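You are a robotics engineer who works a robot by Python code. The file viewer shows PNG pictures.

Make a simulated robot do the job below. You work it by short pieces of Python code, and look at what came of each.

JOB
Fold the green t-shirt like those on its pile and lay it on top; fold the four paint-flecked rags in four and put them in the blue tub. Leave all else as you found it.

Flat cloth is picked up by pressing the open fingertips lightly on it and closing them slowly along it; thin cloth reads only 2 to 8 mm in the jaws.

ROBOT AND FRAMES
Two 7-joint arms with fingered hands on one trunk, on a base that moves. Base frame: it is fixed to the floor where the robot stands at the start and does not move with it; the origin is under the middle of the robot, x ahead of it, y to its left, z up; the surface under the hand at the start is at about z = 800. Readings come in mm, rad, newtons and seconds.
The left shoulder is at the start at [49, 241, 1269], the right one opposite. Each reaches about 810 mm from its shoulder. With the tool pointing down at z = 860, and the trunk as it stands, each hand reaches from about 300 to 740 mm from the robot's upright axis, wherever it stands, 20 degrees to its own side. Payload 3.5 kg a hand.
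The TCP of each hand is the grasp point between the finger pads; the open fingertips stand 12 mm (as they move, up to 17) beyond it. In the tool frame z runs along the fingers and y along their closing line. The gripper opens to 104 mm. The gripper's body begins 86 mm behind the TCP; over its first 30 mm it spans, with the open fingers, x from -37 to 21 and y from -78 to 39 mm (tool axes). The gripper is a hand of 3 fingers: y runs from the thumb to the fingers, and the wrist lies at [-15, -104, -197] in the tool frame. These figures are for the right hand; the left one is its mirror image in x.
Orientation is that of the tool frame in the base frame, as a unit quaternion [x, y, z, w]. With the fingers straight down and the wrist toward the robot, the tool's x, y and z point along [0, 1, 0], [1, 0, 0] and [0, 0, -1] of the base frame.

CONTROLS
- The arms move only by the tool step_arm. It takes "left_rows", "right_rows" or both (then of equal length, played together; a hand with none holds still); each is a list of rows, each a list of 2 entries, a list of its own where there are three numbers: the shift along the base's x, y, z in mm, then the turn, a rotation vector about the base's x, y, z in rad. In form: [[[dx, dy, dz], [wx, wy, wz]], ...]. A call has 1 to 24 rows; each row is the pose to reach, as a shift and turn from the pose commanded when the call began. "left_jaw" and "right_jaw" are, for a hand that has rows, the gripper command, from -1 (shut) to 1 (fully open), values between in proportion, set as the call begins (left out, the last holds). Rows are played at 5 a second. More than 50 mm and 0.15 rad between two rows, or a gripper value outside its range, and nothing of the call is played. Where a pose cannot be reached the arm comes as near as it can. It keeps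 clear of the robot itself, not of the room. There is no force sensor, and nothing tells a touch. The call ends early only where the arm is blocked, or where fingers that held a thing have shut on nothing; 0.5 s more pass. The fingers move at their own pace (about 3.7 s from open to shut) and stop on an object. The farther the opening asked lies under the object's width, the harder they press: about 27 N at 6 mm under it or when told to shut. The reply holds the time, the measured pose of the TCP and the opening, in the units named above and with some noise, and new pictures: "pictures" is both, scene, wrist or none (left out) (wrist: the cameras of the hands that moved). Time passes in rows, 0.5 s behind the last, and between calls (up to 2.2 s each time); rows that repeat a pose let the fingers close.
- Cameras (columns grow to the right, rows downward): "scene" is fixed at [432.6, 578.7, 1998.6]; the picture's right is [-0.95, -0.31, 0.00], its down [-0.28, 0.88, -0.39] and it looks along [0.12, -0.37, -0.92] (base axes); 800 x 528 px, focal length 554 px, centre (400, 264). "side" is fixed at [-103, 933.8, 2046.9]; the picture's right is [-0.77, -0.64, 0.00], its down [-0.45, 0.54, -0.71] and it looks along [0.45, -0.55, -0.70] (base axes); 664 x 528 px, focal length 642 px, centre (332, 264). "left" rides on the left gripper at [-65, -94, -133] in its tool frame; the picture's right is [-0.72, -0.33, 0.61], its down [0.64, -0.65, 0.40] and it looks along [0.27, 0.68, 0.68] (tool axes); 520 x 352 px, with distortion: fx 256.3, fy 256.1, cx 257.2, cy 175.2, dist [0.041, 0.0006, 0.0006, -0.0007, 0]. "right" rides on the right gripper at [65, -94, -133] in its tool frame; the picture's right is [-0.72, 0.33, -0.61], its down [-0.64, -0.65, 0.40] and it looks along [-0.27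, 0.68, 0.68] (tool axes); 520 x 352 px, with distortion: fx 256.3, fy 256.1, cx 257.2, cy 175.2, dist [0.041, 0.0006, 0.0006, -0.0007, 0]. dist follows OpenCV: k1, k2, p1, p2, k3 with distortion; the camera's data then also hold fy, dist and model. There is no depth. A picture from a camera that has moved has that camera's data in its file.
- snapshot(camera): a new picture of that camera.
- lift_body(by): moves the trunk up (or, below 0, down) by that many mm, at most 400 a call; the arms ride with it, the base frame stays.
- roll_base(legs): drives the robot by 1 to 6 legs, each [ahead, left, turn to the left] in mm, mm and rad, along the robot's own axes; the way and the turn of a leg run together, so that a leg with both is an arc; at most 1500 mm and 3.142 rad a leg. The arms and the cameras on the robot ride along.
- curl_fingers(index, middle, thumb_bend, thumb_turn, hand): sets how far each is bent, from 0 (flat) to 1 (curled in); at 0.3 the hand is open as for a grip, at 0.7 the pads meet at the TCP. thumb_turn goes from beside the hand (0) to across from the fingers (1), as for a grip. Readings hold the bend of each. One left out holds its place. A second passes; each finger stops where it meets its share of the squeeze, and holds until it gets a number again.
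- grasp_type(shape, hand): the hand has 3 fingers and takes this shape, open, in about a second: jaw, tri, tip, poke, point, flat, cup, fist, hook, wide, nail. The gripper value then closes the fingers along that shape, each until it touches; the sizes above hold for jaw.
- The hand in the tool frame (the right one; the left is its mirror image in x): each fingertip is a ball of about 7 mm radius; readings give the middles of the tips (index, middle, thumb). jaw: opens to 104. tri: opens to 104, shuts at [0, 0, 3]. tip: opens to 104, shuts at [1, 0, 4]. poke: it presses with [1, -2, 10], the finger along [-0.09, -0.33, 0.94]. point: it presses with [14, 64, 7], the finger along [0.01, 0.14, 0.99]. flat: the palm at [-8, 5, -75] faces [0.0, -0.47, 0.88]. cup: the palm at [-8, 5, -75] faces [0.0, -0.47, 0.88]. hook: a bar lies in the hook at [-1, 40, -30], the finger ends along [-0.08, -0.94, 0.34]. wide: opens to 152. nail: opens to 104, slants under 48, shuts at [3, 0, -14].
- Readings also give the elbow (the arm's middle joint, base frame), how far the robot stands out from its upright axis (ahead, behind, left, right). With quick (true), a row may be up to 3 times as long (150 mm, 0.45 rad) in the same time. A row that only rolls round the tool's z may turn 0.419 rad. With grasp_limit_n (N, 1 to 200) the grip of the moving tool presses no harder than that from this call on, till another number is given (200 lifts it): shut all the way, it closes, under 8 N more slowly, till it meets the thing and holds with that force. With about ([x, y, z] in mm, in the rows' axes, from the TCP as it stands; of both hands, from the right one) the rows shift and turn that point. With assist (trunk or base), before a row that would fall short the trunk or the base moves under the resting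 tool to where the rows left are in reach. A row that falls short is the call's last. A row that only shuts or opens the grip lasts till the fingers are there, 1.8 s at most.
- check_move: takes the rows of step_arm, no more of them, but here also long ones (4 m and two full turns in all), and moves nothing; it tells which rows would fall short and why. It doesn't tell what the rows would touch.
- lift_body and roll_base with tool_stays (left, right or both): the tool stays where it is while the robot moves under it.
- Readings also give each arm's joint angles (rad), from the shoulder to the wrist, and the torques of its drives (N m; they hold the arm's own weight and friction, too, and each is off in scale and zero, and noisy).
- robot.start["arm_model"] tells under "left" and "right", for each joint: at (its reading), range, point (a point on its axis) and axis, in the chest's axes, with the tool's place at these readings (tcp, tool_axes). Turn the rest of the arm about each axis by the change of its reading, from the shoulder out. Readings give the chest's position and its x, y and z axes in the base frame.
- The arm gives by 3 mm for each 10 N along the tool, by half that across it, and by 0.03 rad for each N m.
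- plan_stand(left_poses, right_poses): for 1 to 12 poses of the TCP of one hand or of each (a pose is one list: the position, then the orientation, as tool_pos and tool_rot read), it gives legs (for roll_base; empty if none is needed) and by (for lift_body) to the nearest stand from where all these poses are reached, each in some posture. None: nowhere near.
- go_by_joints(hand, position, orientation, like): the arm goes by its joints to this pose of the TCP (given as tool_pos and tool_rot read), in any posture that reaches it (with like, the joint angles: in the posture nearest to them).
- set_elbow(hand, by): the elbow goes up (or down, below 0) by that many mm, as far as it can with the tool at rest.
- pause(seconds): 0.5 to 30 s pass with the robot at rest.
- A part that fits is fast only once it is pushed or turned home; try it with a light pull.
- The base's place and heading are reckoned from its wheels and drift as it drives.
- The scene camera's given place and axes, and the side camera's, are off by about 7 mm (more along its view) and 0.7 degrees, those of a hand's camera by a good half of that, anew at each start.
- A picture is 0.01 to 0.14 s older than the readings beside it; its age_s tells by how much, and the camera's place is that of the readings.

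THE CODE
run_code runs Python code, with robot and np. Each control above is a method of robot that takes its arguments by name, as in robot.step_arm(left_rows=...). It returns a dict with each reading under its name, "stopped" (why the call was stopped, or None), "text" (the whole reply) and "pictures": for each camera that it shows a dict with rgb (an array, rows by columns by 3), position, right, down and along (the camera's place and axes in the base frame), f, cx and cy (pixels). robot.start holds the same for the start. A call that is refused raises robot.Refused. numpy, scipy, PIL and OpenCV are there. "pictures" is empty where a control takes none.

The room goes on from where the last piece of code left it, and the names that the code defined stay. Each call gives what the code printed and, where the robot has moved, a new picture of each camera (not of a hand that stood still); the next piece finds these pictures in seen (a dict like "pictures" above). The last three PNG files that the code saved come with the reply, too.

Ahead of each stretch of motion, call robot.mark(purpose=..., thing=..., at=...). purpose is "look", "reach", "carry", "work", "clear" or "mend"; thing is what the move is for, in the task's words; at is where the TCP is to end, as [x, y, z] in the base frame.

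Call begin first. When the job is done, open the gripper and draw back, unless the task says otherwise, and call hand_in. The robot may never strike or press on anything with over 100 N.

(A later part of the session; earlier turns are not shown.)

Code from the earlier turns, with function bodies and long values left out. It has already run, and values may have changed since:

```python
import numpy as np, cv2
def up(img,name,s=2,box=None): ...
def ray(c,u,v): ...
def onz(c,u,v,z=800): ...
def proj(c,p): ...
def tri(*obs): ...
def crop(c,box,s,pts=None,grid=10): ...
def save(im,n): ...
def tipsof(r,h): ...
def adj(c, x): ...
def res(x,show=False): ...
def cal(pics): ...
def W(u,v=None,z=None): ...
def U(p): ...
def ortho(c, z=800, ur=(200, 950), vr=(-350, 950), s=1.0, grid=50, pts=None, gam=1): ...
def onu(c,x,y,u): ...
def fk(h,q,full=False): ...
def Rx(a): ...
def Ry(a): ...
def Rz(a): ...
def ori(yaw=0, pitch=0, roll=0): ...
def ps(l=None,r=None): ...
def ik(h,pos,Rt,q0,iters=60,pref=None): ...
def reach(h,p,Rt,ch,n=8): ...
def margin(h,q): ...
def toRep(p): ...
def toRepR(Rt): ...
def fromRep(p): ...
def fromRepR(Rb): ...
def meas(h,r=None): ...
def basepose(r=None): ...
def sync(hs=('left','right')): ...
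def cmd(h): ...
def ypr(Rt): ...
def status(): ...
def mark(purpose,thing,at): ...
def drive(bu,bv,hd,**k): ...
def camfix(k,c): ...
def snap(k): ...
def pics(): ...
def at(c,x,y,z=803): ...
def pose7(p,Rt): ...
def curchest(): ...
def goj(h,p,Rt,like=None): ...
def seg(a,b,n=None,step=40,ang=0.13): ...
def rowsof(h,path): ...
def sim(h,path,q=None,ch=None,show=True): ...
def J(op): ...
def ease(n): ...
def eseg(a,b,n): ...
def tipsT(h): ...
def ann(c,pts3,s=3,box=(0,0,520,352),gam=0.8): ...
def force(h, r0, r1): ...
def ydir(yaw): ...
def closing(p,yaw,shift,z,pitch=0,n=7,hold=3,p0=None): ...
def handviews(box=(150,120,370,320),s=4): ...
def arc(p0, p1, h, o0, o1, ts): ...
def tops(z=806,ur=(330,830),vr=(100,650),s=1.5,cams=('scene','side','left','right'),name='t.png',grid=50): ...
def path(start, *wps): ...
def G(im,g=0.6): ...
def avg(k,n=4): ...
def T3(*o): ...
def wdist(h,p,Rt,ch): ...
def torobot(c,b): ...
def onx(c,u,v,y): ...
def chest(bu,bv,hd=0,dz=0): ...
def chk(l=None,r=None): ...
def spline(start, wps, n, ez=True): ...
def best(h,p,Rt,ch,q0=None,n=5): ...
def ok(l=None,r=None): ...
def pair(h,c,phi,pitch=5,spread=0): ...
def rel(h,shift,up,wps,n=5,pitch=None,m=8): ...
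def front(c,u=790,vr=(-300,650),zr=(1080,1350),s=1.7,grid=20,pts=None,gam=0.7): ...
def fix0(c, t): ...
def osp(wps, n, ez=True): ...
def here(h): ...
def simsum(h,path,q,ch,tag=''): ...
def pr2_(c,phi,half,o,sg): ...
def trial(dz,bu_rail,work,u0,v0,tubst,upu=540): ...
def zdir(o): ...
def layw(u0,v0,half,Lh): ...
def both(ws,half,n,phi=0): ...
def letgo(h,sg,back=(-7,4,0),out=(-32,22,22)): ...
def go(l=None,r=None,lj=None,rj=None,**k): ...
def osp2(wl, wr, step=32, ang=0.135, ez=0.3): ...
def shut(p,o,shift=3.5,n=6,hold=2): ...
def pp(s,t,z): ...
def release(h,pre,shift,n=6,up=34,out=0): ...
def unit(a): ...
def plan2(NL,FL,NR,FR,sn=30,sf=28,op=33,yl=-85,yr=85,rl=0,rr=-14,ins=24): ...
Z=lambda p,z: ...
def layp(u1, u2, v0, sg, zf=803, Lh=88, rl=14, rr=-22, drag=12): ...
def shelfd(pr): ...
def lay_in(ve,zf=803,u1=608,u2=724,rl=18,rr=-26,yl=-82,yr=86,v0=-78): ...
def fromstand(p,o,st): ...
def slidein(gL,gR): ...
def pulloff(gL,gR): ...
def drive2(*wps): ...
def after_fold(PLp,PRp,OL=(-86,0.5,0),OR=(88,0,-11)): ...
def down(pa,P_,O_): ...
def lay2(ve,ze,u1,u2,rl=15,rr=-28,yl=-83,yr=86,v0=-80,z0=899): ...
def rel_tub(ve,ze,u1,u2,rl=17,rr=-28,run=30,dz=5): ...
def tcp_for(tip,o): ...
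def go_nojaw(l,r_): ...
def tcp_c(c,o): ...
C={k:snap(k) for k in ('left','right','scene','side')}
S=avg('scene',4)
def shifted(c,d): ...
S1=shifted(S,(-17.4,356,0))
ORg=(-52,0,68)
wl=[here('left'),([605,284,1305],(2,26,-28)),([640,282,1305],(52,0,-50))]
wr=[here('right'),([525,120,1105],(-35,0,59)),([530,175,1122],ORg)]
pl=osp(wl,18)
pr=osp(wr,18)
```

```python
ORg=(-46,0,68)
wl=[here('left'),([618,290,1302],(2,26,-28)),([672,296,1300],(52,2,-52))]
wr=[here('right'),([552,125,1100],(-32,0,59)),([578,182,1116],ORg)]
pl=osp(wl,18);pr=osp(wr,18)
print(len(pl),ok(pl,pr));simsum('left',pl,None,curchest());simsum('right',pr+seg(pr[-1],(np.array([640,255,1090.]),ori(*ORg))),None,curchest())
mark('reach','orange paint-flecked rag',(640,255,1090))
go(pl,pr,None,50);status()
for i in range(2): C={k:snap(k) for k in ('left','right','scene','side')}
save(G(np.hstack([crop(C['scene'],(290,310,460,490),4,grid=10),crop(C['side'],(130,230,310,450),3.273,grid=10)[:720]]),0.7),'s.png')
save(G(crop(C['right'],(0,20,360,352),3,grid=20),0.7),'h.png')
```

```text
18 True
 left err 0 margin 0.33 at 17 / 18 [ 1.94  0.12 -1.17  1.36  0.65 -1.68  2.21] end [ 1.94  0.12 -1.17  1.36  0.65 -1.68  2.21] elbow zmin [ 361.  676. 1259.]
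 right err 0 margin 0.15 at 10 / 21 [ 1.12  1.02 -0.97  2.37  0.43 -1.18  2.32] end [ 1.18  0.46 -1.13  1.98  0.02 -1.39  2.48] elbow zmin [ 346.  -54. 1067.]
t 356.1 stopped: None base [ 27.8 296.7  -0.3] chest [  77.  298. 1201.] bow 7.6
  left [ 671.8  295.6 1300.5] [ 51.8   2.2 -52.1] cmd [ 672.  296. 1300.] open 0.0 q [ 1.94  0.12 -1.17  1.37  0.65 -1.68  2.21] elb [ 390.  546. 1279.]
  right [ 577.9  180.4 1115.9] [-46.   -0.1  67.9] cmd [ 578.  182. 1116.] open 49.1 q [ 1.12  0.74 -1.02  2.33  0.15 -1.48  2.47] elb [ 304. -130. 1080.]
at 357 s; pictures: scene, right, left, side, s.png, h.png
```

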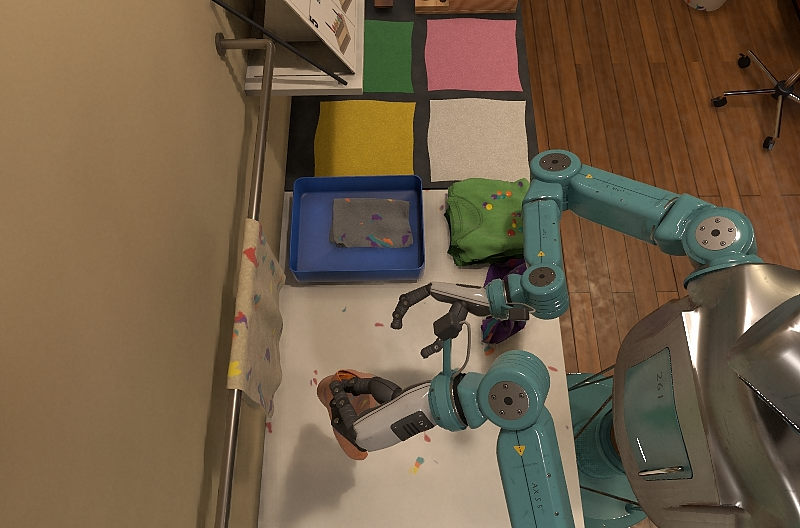

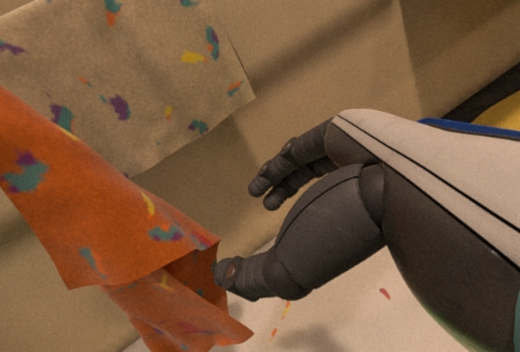

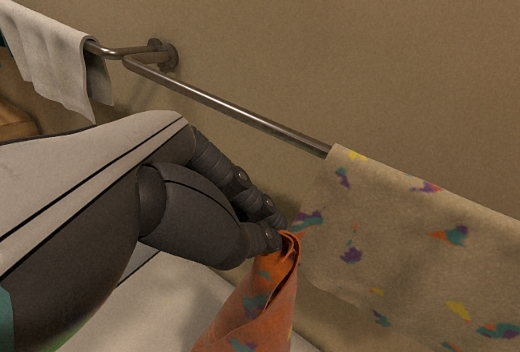

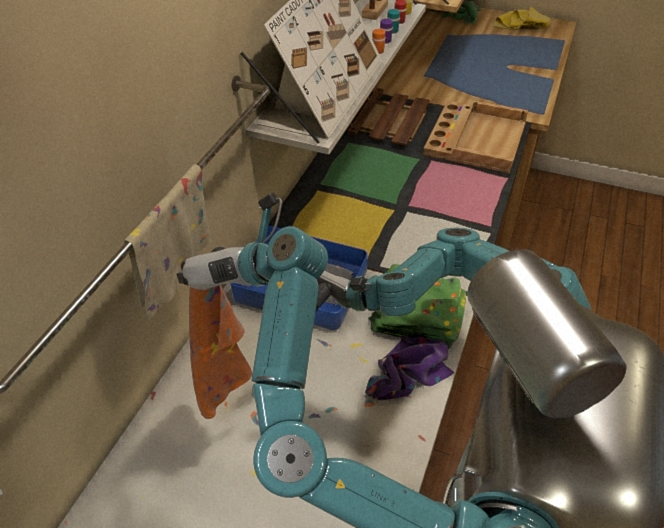

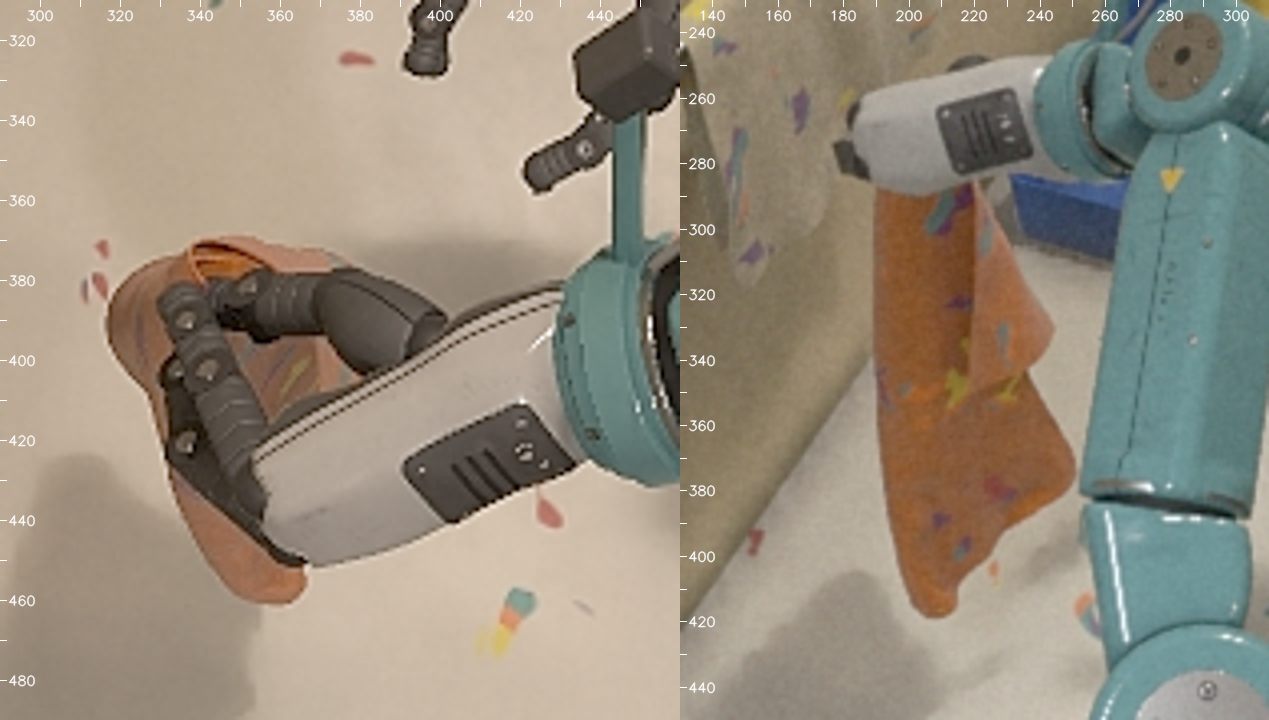

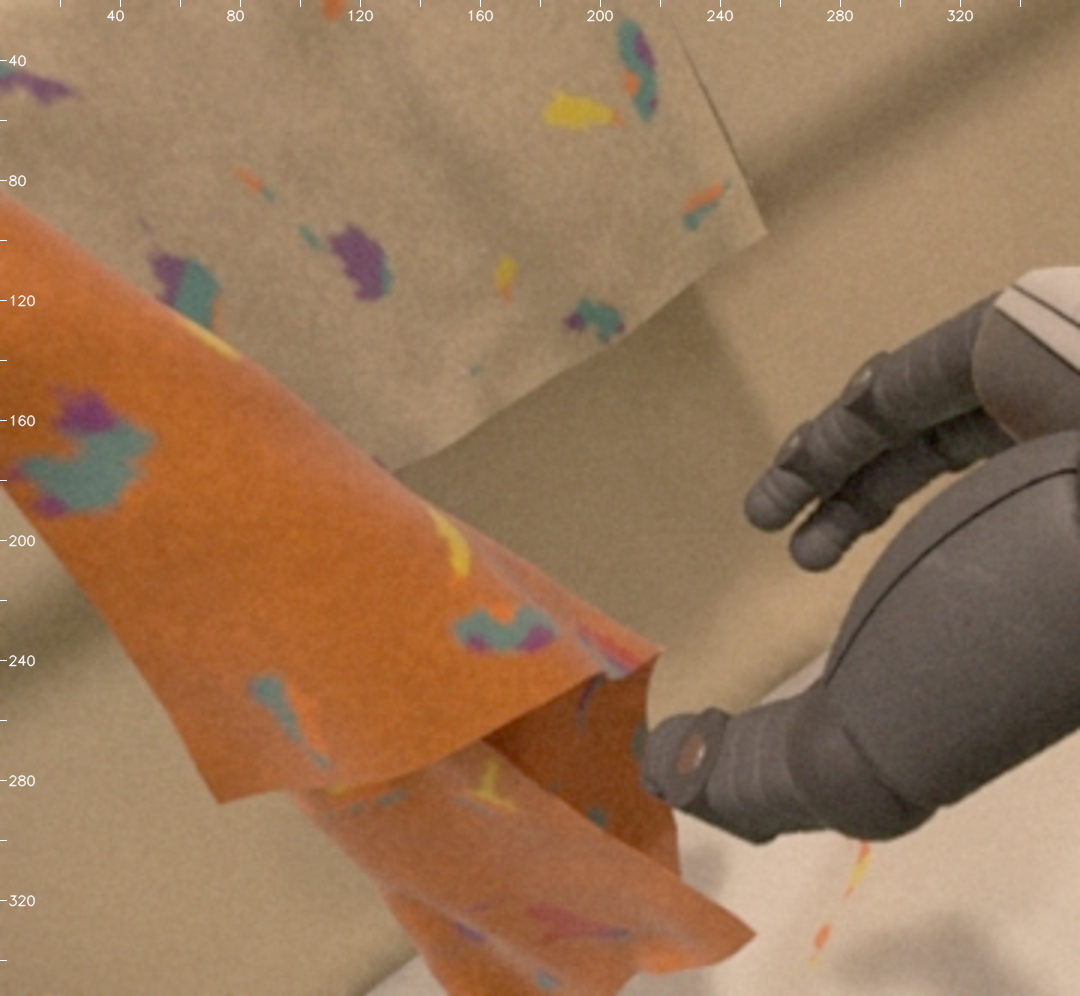

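```python
C={k:snap(k) for k in ('right','side','scene')}
save(G(np.hstack([crop(C['right'],(0,130,240,330),3.6,grid=20),crop(C['side'],(190,280,270,380),7.2,grid=10)]),0.7),'h.png')
```

```text
at 359 s; pictures: h.png
```

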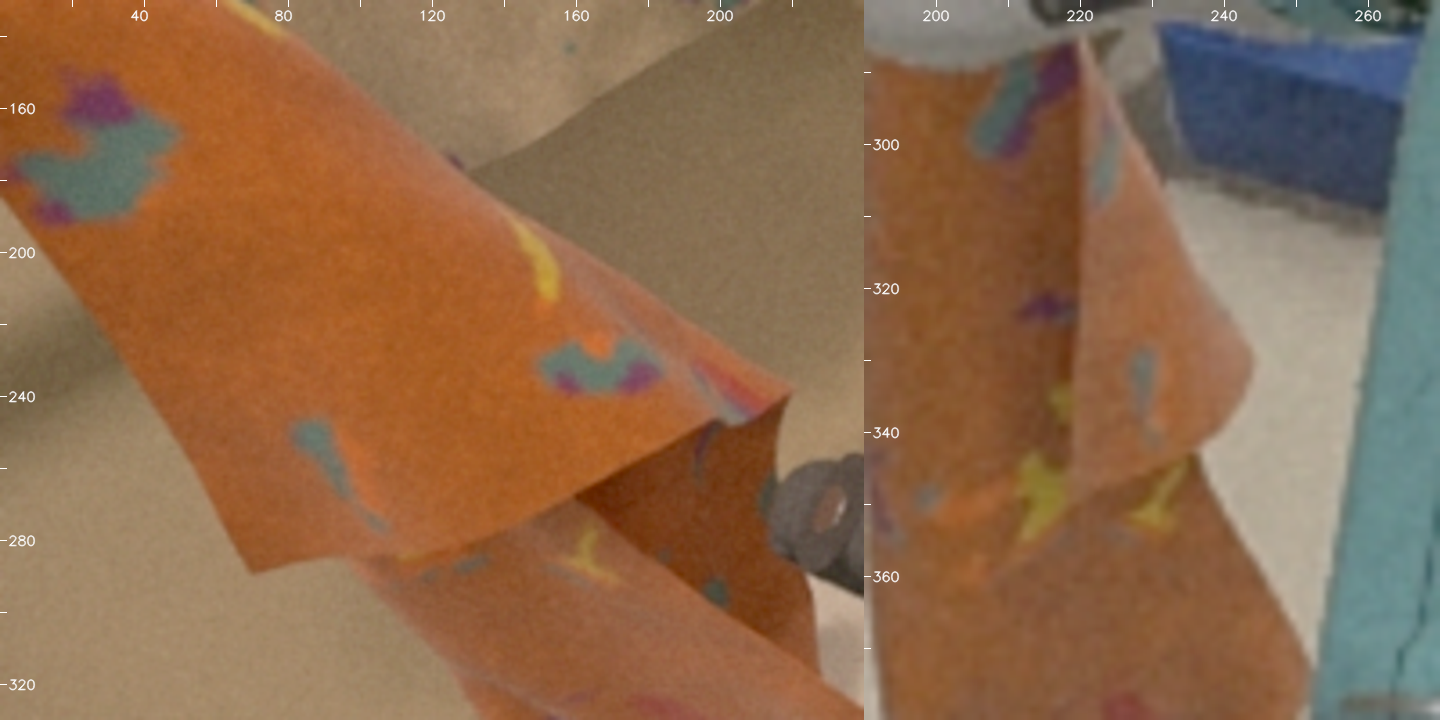

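```python
R_,Sd=C['right'],C['side']
print('c1',T3((R_,70,289),(Sd,218,350.5)))
print('dash top',T3((R_,86,250),(Sd,228.5,330.5)),'dash end',T3((R_,106,277),(Sd,231,341.5)))
print('blob',T3((R_,25,182),(Sd,223,304)))
print('yellowT',T3((R_,162,285),(Sd,231,351)),'red',T3((R_,182,327),(Sd,226,380)))
print(meas('left')[0])
```

```text
c1 (array([ 640.1,  324.5, 1115.9]), [0.2, 0.2])
dash top (array([ 633.8,  291.2, 1138.6]), [0.3, 0.3]) dash end (array([ 629.6,  295.2, 1112.6]), [0.2, 0.2])
blob (array([ 640.9,  283.8, 1199.1]), [0.3, 0.3])
yellowT (array([ 644. ,  280.9, 1061.6]), [0.9, 0.9]) red (array([651.6, 303.7, 992.8]), [1.0, 1.0])
[ 671.81  295.58 1300.5 ]
at 359 s; pictures: none, as the robot has not moved
```

```python
for P_,o in (([620,470,1225],(40,40,0)),([640,440,1225],(40,40,0)),([660,420,1225],(38,36,0)),([640,440,1215],(48,32,0)),([660,470,1215],(45,40,0))):
    pl=osp([here('left'),(P_,o)],12)
    c1=np.array(P_)+Rz(o[0]+45)@np.array([-35,40,-200.])
    og=(-48,0,66)
    pr=osp([here('right'),(c1-75*zdir(og),og)],12);pr2=seg(pr[-1],(c1+8*zdir(og),ori(*og)),3)
    print(P_,o,c1.round(),ok(pl,pr+pr2));simsum('left',pl,None,curchest());simsum('right',pr+pr2,None,curchest())
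```

```text
[620, 470, 1225] (40, 40, 0) [ 577.  439. 1025.] True
 left err 0 margin 0.03 at 8 / 12 [ 2.05  0.33 -1.51  1.67  0.67 -1.98  1.74] end [ 2.2   0.34 -1.8   1.75  0.76 -1.98  1.81] elbow zmin [ 389.  552. 1280.]
 right err 0 margin 0.16 at 11 / 15 [ 1.12  0.01 -1.37  1.96 -0.25 -1.84  2.58] end [ 1.13 -0.12 -1.38  1.56 -0.25 -1.6   2.65] elbow zmin [ 351.   81. 1036.]
[640, 440, 1225] (40, 40, 0) [ 597.  409. 1025.] True
 left err 0 margin 0.03 at 11 / 12 [ 2.12  0.24 -1.74  1.59  0.68 -1.98  1.74] end [ 2.12  0.24 -1.74  1.59  0.68 -1.98  1.74] elbow zmin [ 389.  550. 1281.]
 right err 0 margin 0.19 at 0 / 15 [ 1.12  0.7  -1.04  2.32  0.12 -1.51  2.48] end [ 1.13 -0.03 -1.35  1.61 -0.23 -1.55  2.63] elbow zmin [ 352.   50. 1036.]
[660, 420, 1225] (38, 36, 0) [ 616.  390. 1025.] True
 left err 0 margin 0.07 at 11 / 12 [ 2.03  0.19 -1.61  1.44  0.61 -1.93  1.61] end [ 2.03  0.19 -1.61  1.44  0.61 -1.93  1.61] elbow zmin [ 389.  549. 1281.]
 right err 0 margin 0.19 at 0 / 15 [ 1.12  0.71 -1.04  2.32  0.12 -1.5   2.48] end [ 1.14  0.02 -1.32  1.61 -0.21 -1.49  2.62] elbow zmin [ 352.   30. 1038.]
[640, 440, 1215] (48, 32, 0) [ 602.  403. 1015.] True
 left err 0 margin 0.03 at 8 / 12 [ 2.06  0.18 -1.52  1.4   0.76 -1.98  1.77] end [ 2.16  0.15 -1.78  1.4   0.89 -1.98  1.79] elbow zmin [ 389.  549. 1281.]
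 right err 0 margin 0.19 at 0 / 15 [ 1.12  0.7  -1.04  2.32  0.12 -1.5   2.48] end [ 1.12 -0.01 -1.35  1.6  -0.24 -1.52  2.64] elbow zmin [ 349.   42. 1031.]
[660, 470, 1215] (45, 40, 0) [ 620.  435. 1015.] True
 left err 0 margin 0.03 at 10 / 12 [ 2.03  0.26 -1.65  1.49  0.59 -1.98  1.69] end [ 2.06  0.26 -1.73  1.5   0.61 -1.98  1.71] elbow zmin [ 389.  551. 1280.]
 right err 0 margin 0.2 at 0 / 15 [ 1.12  0.7  -1.04  2.32  0.11 -1.5   2.48] end [ 1.15 -0.13 -1.35  1.41 -0.24 -1.44  2.66] elbow zmin [ 353.   72. 1039.]
at 359 s; pictures: scene, side
```

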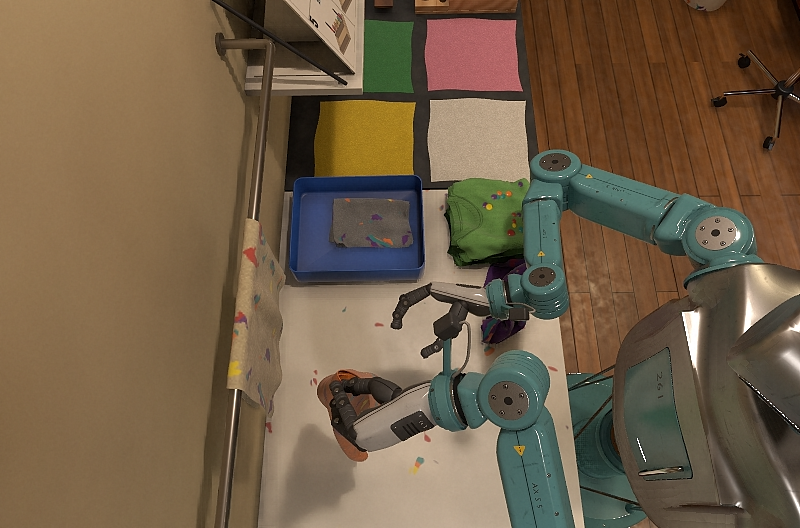

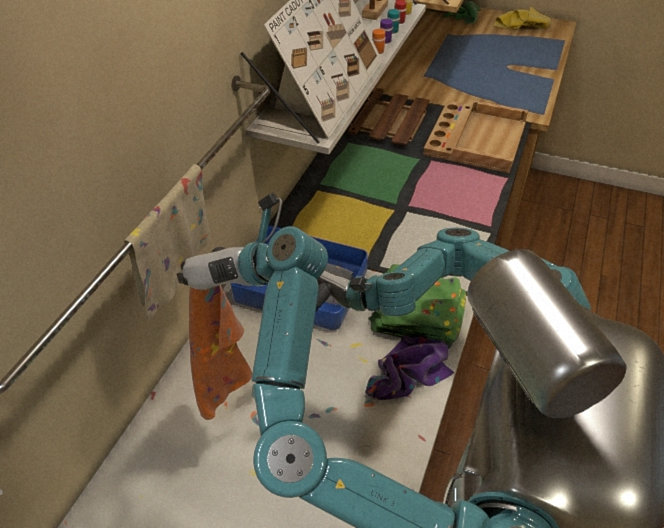

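```python
ORg=(-48,0,66)
P_=np.array([660,425,1220.]);o=(42,36,0)
pl=osp([here('left'),(P_,o)],13)
pr=osp([here('right'),([560,250,1092],(-47,0,67)),([548,330,1068],ORg)],13)
print(ok(pl,pr))
mark('reach','orange paint-flecked rag',(616,395,1022))
go(pl,pr,None,44);status()
for i in range(3): C={k:snap(k) for k in ('left','right','scene','side')}
save(G(np.hstack([crop(C['scene'],(300,380,470,528),4.5,grid=10),crop(C['side'],(110,310,290,490),3.7,grid=10)[:666]]),0.7),'s.png')
save(G(crop(C['right'],(0,20,420,352),2.8,grid=20),0.7),'h.png')
```

```text
True
t 361.8 stopped: None base [ 27.8 296.7  -0.3] chest [  77.  298. 1201.] bow 7.5
  left [ 660.2  424.3 1220.6] [42.  35.8 -0.1] cmd [ 660.  425. 1220.] open 0.0 q [ 2.02  0.16 -1.61  1.39  0.61 -1.97  1.63] elb [ 385.  555. 1292.]
  right [ 548.2  328.4 1068.2] [-48.    0.   66.2] cmd [ 548.  330. 1068.] open 45.4 q [ 1.13  0.22 -1.29  2.11 -0.17 -1.78  2.55] elb [ 353.   17. 1042.]
at 363 s; pictures: scene, right, left, side, s.png, h.png
```

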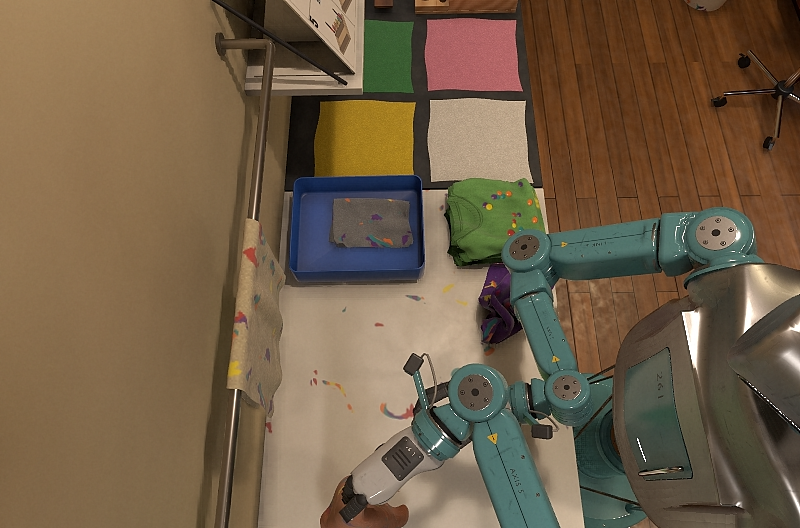

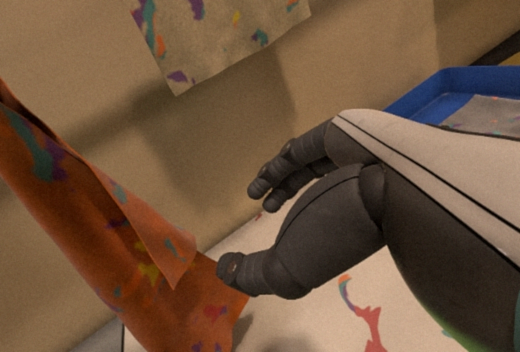

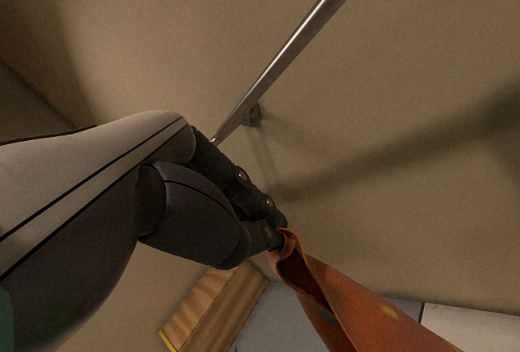

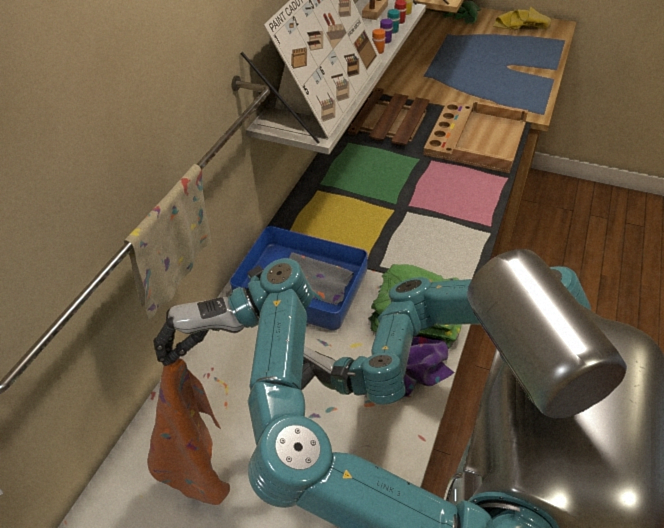

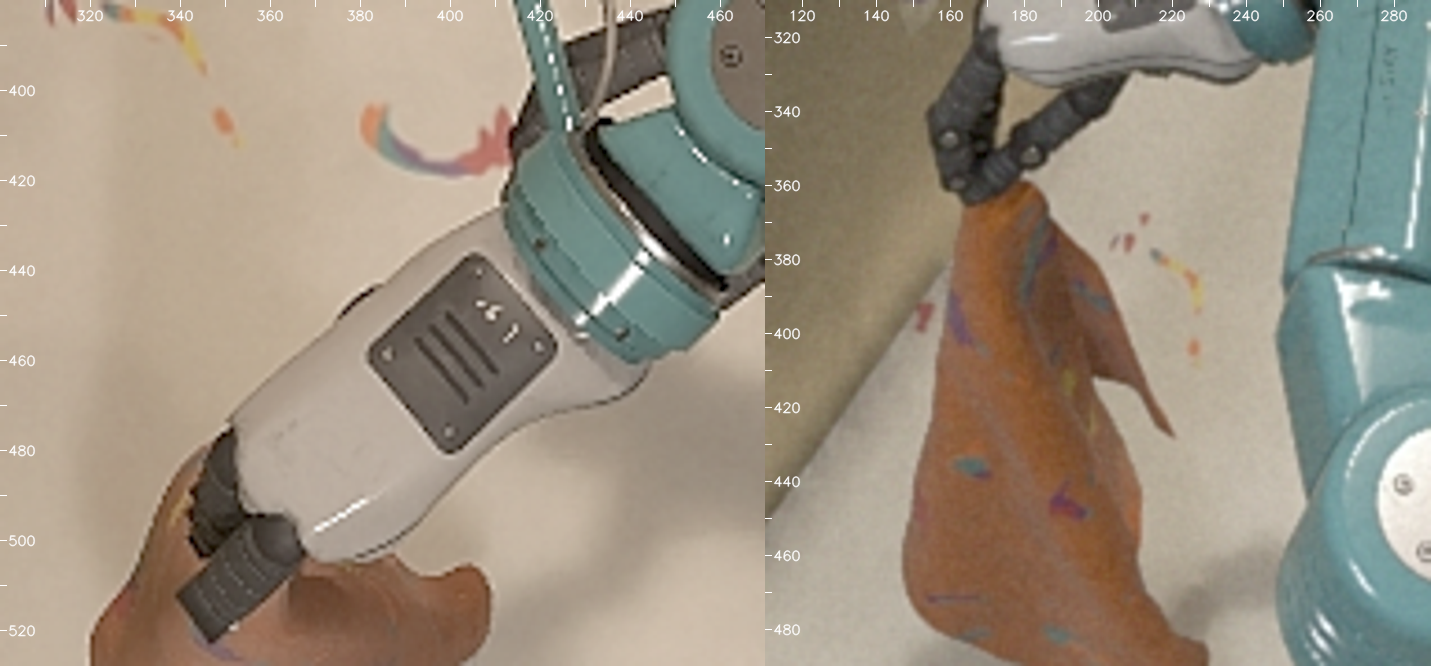

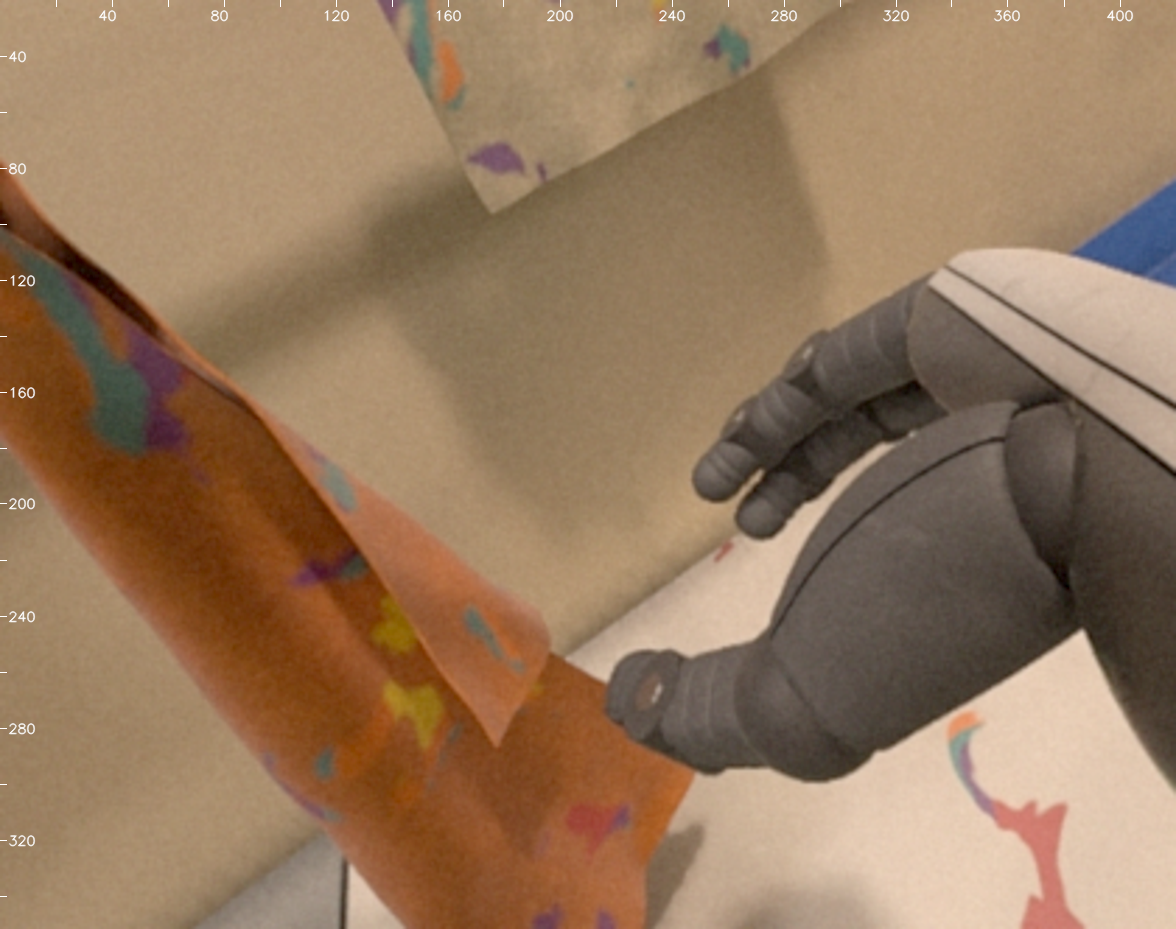

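```python
for i in range(2): C={k:snap(k) for k in ('right','side')}
save(G(np.hstack([crop(C['right'],(80,150,240,310),5,grid=20),crop(C['side'],(170,360,250,440),10,grid=10)]),0.7),'h.png')
R_,Sd=C['right'],C['side']
print('c1',T3((R_,177.5,286),(Sd,220.5,428)),'blob',T3((R_,121,193),(Sd,198,389)))
```

```text
c1 (array([ 602.3,  411.6, 1011.1]), [0.4, 0.4]) blob (array([ 639.6,  401.9, 1100.1]), [0.4, 0.4])
at 365 s; pictures: h.png
```

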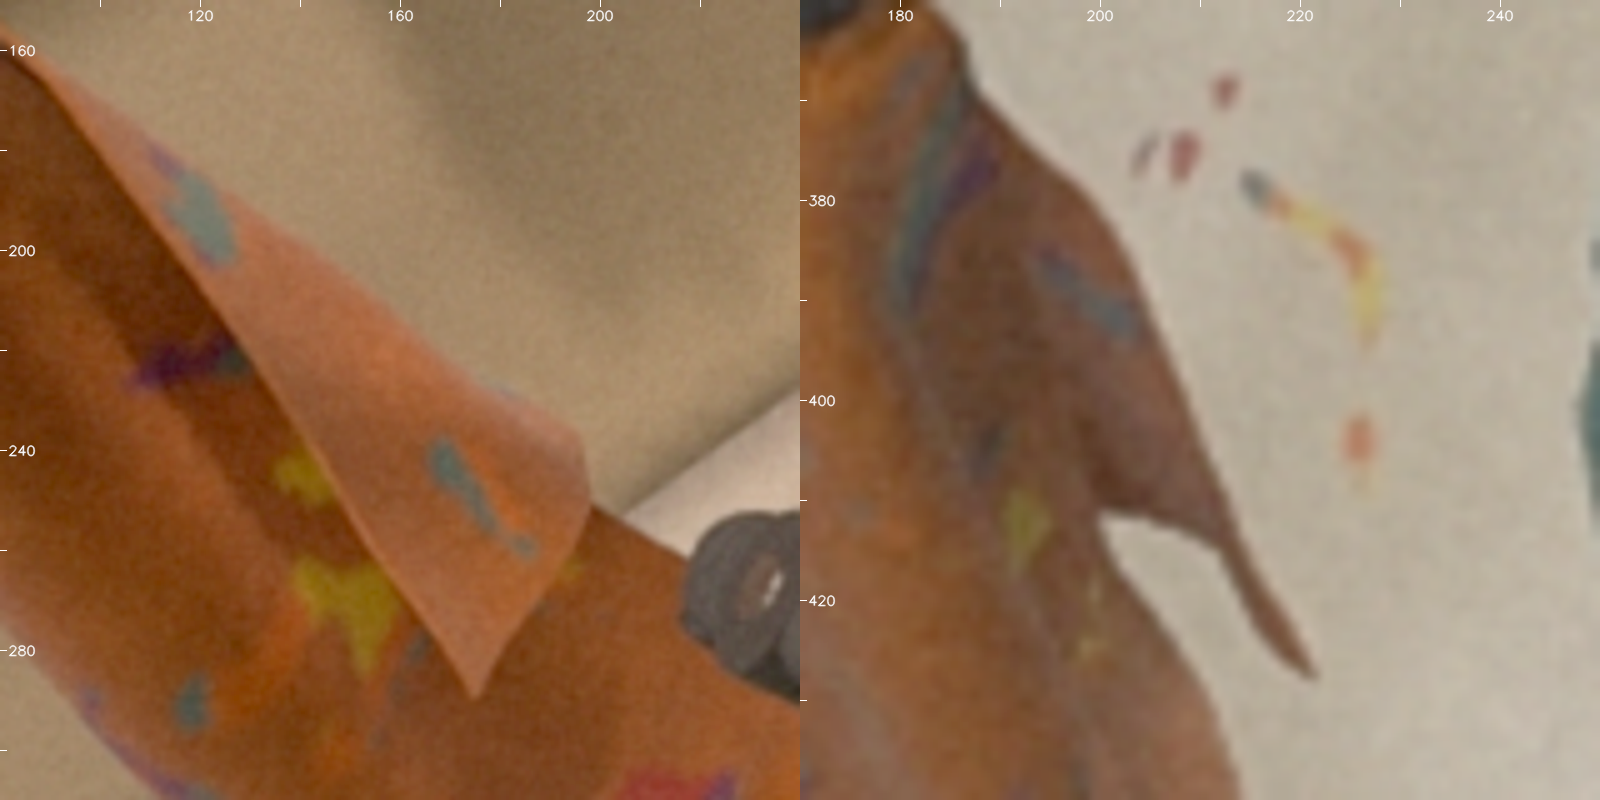

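```python
c1=T3((R_,175,289.5),(Sd,221.5,427.5))[0];print(c1)
def ray(c,x,y):
    a=np.array(U(onz(c,x,y,800)),float);o_=np.array(U(np.array(c['position'])),float);return o_,unit(a-o_)
so,r1=ray(Sd,221.5,427.5);_,r2=ray(Sd,212.5,413)
n=unit(np.cross(r1,r2));n*=np.sign(n[1]);print('n',n.round(2))
def onplane(c,x,y):
    o_,d=ray(c,x,y);return o_+d*((c1-o_)@n)/(d@n)
pe1=onplane(R_,152,250);pe2=onplane(R_,196,258);print(pe1.round(),pe2.round(),onplane(R_,169,241).round(),onplane(R_,185,260).round())
e1=unit(pe1-c1);e2=unit(pe2-c1);print(e1.round(2),e2.round(2),e1@e2,np.cross(e1,e2).round(2))
g=c1+e1*15+e2*13
for og in ((-60,0,60),(-70,0,60),(-80,0,60),(-70,0,45),(-80,0,45),(-90,0,45),(-70,10,70),(-85,0,75)):
    pr=osp([here('right'),(g-45*zdir(og),og),(g,og)],8)
    print(og,'y.-n',round(-ori(*og)[:,1]@n,2),'z in (e1,e2,n)',[round(zdir(og)@a,2) for a in (e1,e2,n)],ok(None,pr));simsum('right',pr,None,curchest())
```

```text
[ 598.6  412.6 1014.3]
Traceback (most recent call last):
  File "code2", line 11, in onz
    o,d=ray(c,u,v); return o+d*(z-o[2])/d[2]
        ~~~^^^^^^^
  File "code146", line 3, in ray
    a=np.array(U(onz(c,x,y,800)),float);o_=np.array(U(np.array(c['position'])),float);return o_,unit(a-o_)
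                 ~~~^^^^^^^^^^^
  File "code2", line 11, in onz
    o,d=ray(c,u,v); return o+d*(z-o[2])/d[2]
        ~~~^^^^^^^
  File "code146", line 3, in ray
    a=np.array(U(onz(c,x,y,800)),float);o_=np.array(U(np.array(c['position'])),float);return o_,unit(a-o_)
                 ~~~^^^^^^^^^^^
RecursionError: maximum recursion depth exceeded
at 365 s; pictures: none, as the robot has not moved
```

```python
import linecache,ast
found=[]
for fn in list(linecache.cache.keys()):
    if str(fn).startswith('code'):
        src=''.join(linecache.getlines(fn))
        try: t=ast.parse(src)
        except: continue
        for nd in t.body:
            if isinstance(nd,ast.FunctionDef) and nd.name=='ray': found.append((fn,ast.get_source_segment(src,nd)))
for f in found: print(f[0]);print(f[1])
# other names defined twice
from collections import defaultdict
dd=defaultdict(list)
for fn in list(linecache.cache.keys()):
    if str(fn).startswith('code'):
        try: t=ast.parse(''.join(linecache.getlines(fn)))
        except: continue
        for nd in t.body:
            if isinstance(nd,ast.FunctionDef): dd[nd.name].append(fn)
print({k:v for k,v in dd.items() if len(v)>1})
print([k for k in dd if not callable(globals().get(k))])
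```

```text
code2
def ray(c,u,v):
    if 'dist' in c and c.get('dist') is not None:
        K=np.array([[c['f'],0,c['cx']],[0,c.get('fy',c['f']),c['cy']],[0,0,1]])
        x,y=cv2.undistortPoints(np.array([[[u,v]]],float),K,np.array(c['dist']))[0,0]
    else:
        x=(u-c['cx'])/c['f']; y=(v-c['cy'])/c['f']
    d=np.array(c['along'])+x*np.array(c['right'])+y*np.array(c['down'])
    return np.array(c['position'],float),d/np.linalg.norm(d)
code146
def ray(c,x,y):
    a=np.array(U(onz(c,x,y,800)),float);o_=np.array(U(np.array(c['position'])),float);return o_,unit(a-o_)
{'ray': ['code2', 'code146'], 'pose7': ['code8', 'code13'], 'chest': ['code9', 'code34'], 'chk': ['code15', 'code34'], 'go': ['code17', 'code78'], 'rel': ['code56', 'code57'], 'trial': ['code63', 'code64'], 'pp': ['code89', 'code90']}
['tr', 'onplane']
at 365 s; pictures: none, as the robot has not moved
```

```python
exec(found[0][1])
import re
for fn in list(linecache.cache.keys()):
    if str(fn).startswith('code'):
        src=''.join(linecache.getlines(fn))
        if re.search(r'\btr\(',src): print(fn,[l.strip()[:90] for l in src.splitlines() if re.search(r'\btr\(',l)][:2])
def rayT(c,x,y):
    o_,d=ray(c,x,y);a=np.array(U(o_),float);return a,unit(np.array(U(o_+d*100),float)-a)
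so,ra=rayT(Sd,221.5,427.5);_,rb=rayT(Sd,212.5,413)
n=unit(np.cross(ra,rb));n*=np.sign(n[1]);print('n',n.round(2))
def onplane(c,x,y):
    o_,d=rayT(c,x,y);return o_+d*((c1-o_)@n)/(d@n)
pe1=onplane(R_,152,250);pe2=onplane(R_,196,258);print(pe1.round(),pe2.round(),onplane(R_,169,241).round(),onplane(R_,185,260).round())
e1=unit(pe1-c1);e2=unit(pe2-c1);print(e1.round(2),e2.round(2),e1@e2,np.cross(e1,e2).round(2))
g=c1+e1*15+e2*13
for og in ((-60,0,60),(-70,0,60),(-80,0,60),(-70,0,45),(-80,0,45),(-90,0,45),(-70,10,70),(-85,0,75)):
    pr=osp([here('right'),(g-45*zdir(og),og),(g,og)],8)
    print(og,'y.-n',round(-ori(*og)[:,1]@n,2),'z in (e1,e2,n)',[round(zdir(og)@a,2) for a in (e1,e2,n)],ok(None,pr));simsum('right',pr,None,curchest())
```

```text
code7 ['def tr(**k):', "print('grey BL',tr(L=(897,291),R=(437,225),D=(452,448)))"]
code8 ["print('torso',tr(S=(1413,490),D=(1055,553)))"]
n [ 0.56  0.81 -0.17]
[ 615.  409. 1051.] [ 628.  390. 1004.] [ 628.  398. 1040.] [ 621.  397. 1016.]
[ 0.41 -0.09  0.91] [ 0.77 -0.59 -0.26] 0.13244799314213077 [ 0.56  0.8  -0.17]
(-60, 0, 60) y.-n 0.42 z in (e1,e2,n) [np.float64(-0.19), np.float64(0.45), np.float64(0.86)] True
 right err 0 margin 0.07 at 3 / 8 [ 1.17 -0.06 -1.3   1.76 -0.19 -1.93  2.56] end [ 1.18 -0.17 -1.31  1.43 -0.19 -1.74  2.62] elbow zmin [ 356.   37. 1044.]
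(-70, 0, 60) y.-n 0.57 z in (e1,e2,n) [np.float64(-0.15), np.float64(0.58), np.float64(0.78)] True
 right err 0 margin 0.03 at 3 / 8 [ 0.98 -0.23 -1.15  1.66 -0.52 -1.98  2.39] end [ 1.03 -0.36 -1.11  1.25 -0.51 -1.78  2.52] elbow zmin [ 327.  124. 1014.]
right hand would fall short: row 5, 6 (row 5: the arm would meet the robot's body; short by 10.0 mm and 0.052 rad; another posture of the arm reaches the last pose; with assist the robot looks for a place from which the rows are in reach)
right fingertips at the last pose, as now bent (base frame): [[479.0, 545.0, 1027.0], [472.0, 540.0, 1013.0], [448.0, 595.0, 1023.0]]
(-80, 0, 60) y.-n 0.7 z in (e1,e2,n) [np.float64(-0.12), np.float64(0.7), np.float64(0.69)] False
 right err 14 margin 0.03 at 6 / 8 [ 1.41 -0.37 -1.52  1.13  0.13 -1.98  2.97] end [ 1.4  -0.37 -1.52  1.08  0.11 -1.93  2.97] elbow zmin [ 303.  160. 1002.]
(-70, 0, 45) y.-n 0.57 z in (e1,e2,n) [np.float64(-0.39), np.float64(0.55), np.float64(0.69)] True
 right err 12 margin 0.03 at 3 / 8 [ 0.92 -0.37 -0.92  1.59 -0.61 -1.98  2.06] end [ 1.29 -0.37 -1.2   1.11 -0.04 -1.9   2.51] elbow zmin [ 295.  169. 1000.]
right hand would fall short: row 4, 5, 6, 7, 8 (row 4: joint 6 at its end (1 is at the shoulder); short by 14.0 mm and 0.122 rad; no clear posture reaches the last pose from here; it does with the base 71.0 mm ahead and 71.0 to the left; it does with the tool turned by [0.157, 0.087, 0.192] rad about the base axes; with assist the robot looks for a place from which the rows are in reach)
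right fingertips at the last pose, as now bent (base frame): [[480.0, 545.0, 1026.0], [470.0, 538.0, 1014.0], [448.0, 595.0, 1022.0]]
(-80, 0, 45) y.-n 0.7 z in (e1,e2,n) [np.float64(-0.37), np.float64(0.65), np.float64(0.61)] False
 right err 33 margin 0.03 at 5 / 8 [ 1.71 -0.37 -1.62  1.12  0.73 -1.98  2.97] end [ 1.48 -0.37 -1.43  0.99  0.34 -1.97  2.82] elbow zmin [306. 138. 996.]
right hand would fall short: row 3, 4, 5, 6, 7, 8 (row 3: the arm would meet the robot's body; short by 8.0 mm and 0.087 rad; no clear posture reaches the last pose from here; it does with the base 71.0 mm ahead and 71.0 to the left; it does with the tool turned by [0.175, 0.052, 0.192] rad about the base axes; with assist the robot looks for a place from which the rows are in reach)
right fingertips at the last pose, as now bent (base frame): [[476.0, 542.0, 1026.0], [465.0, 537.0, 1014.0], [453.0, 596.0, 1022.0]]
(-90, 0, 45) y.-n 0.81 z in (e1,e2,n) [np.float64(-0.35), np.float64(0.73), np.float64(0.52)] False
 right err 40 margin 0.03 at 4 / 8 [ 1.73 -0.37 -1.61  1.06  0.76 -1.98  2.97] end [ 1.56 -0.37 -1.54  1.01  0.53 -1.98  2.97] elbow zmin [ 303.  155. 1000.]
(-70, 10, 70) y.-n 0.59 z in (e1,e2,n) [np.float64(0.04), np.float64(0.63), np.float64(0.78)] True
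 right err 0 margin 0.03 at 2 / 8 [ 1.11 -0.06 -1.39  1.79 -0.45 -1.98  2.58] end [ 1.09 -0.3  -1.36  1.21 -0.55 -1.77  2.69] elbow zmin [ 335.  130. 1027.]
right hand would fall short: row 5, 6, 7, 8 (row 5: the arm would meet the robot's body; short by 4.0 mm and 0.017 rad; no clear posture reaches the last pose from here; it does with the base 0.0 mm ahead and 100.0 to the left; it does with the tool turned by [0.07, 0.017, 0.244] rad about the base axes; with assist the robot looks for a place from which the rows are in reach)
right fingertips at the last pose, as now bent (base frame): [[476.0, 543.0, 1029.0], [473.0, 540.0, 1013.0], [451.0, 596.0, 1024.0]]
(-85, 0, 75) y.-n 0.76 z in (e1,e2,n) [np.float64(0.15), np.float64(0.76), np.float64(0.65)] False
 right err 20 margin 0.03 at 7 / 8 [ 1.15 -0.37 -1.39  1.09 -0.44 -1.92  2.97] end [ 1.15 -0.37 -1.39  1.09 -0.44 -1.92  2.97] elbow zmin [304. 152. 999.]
at 365 s; pictures: scene, side
```

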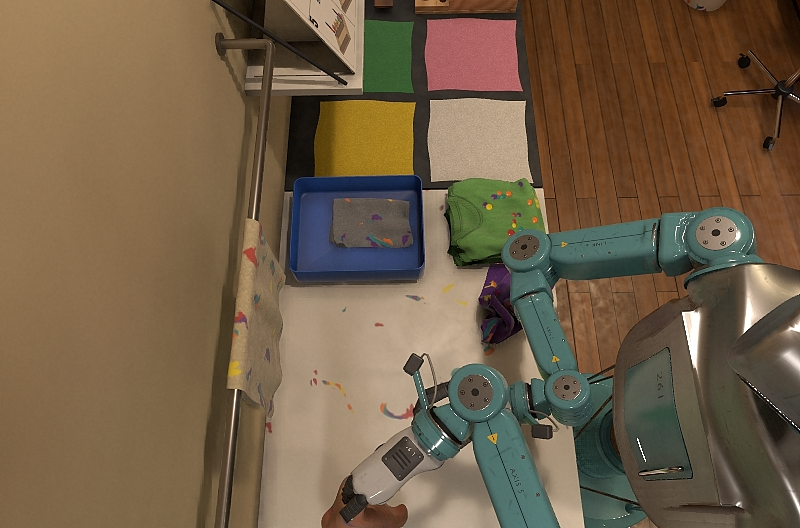

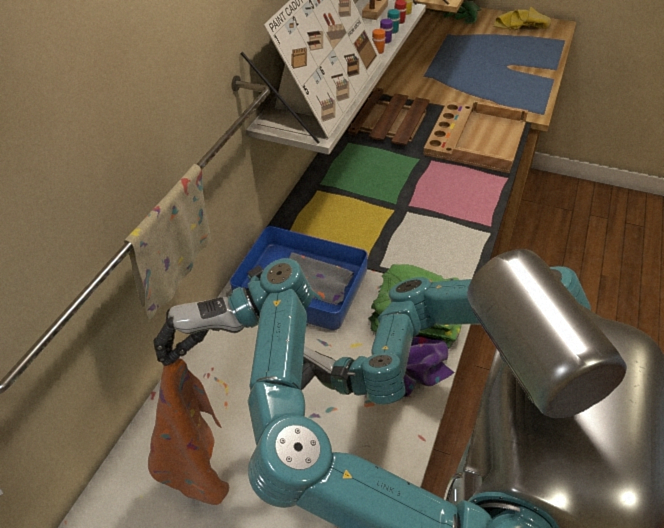

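```python
import inspect
names=['W','U','ori','ypr','ydir','zdir','Z','cmd','meas','here','status','tipsT','mark','drive','drive2','basepose','fromstand','goj','go','ok','seg','eseg','path','spline','osp','osp2','arc','shut','release','layw','both','slidein','pulloff','after_fold','down','lay2','rel_tub','shelfd','simsum','snap','avg','tops','ortho','front','crop','G','save','proj','at','onu','rayT','T3','shifted']
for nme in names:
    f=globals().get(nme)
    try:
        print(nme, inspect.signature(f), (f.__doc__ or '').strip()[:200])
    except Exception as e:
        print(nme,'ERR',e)
status()
```

```text
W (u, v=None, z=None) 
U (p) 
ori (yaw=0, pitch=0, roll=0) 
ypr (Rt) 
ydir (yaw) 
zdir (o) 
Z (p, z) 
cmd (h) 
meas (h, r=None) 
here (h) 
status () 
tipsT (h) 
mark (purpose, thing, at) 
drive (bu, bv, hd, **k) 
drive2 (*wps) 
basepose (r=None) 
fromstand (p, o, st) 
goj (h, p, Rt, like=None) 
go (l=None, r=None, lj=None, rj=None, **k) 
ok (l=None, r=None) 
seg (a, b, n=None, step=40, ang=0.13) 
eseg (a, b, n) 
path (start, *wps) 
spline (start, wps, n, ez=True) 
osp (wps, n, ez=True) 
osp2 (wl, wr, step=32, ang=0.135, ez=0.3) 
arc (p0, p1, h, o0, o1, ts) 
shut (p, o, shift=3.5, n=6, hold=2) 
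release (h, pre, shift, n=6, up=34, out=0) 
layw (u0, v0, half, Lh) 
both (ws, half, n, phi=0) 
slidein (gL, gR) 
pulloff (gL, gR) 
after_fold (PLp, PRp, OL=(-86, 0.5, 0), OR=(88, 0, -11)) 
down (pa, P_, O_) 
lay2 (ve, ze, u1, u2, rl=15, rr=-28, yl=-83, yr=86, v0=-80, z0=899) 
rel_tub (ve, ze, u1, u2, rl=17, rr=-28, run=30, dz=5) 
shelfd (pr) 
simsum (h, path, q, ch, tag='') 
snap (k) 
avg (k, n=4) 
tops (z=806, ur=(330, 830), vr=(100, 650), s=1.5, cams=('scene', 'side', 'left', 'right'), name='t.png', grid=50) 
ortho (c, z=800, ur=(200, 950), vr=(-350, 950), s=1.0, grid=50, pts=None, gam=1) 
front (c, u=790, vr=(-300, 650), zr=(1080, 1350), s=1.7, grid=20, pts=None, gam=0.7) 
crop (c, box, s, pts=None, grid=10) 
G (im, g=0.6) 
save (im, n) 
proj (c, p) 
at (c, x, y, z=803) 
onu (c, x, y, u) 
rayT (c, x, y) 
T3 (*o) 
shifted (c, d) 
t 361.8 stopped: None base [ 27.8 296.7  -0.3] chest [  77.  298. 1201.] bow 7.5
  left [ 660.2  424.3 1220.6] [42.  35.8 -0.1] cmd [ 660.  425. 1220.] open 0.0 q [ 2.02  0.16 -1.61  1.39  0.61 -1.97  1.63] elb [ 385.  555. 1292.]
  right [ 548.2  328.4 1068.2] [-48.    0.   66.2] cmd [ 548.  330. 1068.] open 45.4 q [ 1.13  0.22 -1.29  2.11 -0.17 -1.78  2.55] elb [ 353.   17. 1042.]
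at 365 s; pictures: none, as the robot has not moved
```

```python
C={k:snap(k) for k in ('scene','side','left','right')}
pts=[W(*c1),W(*g)]
ims=[]
for k in ('left','right'):
    im=G(C[k]['rgb'],0.8).copy()
    im=cv2.resize(im,None,fx=2,fy=2,interpolation=cv2.INTER_CUBIC)
    for p in pts:
        x,y=proj(C[k],p); cv2.circle(im,(int(x*2),int(y*2)),4,(255,0,0),-1)
    ims.append(im)
save(np.vstack(ims),'a.png')
save(np.hstack([G(C['scene']['rgb'],0.8),G(C['side']['rgb'],0.8)]),'b.png')
print(c1,g,e1,e2,n)
```

```text
[ 598.6  412.6 1014.3] [ 614.72  403.64 1024.58] [ 0.41 -0.09  0.91] [ 0.77 -0.59 -0.26] [ 0.56  0.81 -0.17]
at 365 s; pictures: a.png, b.png
```

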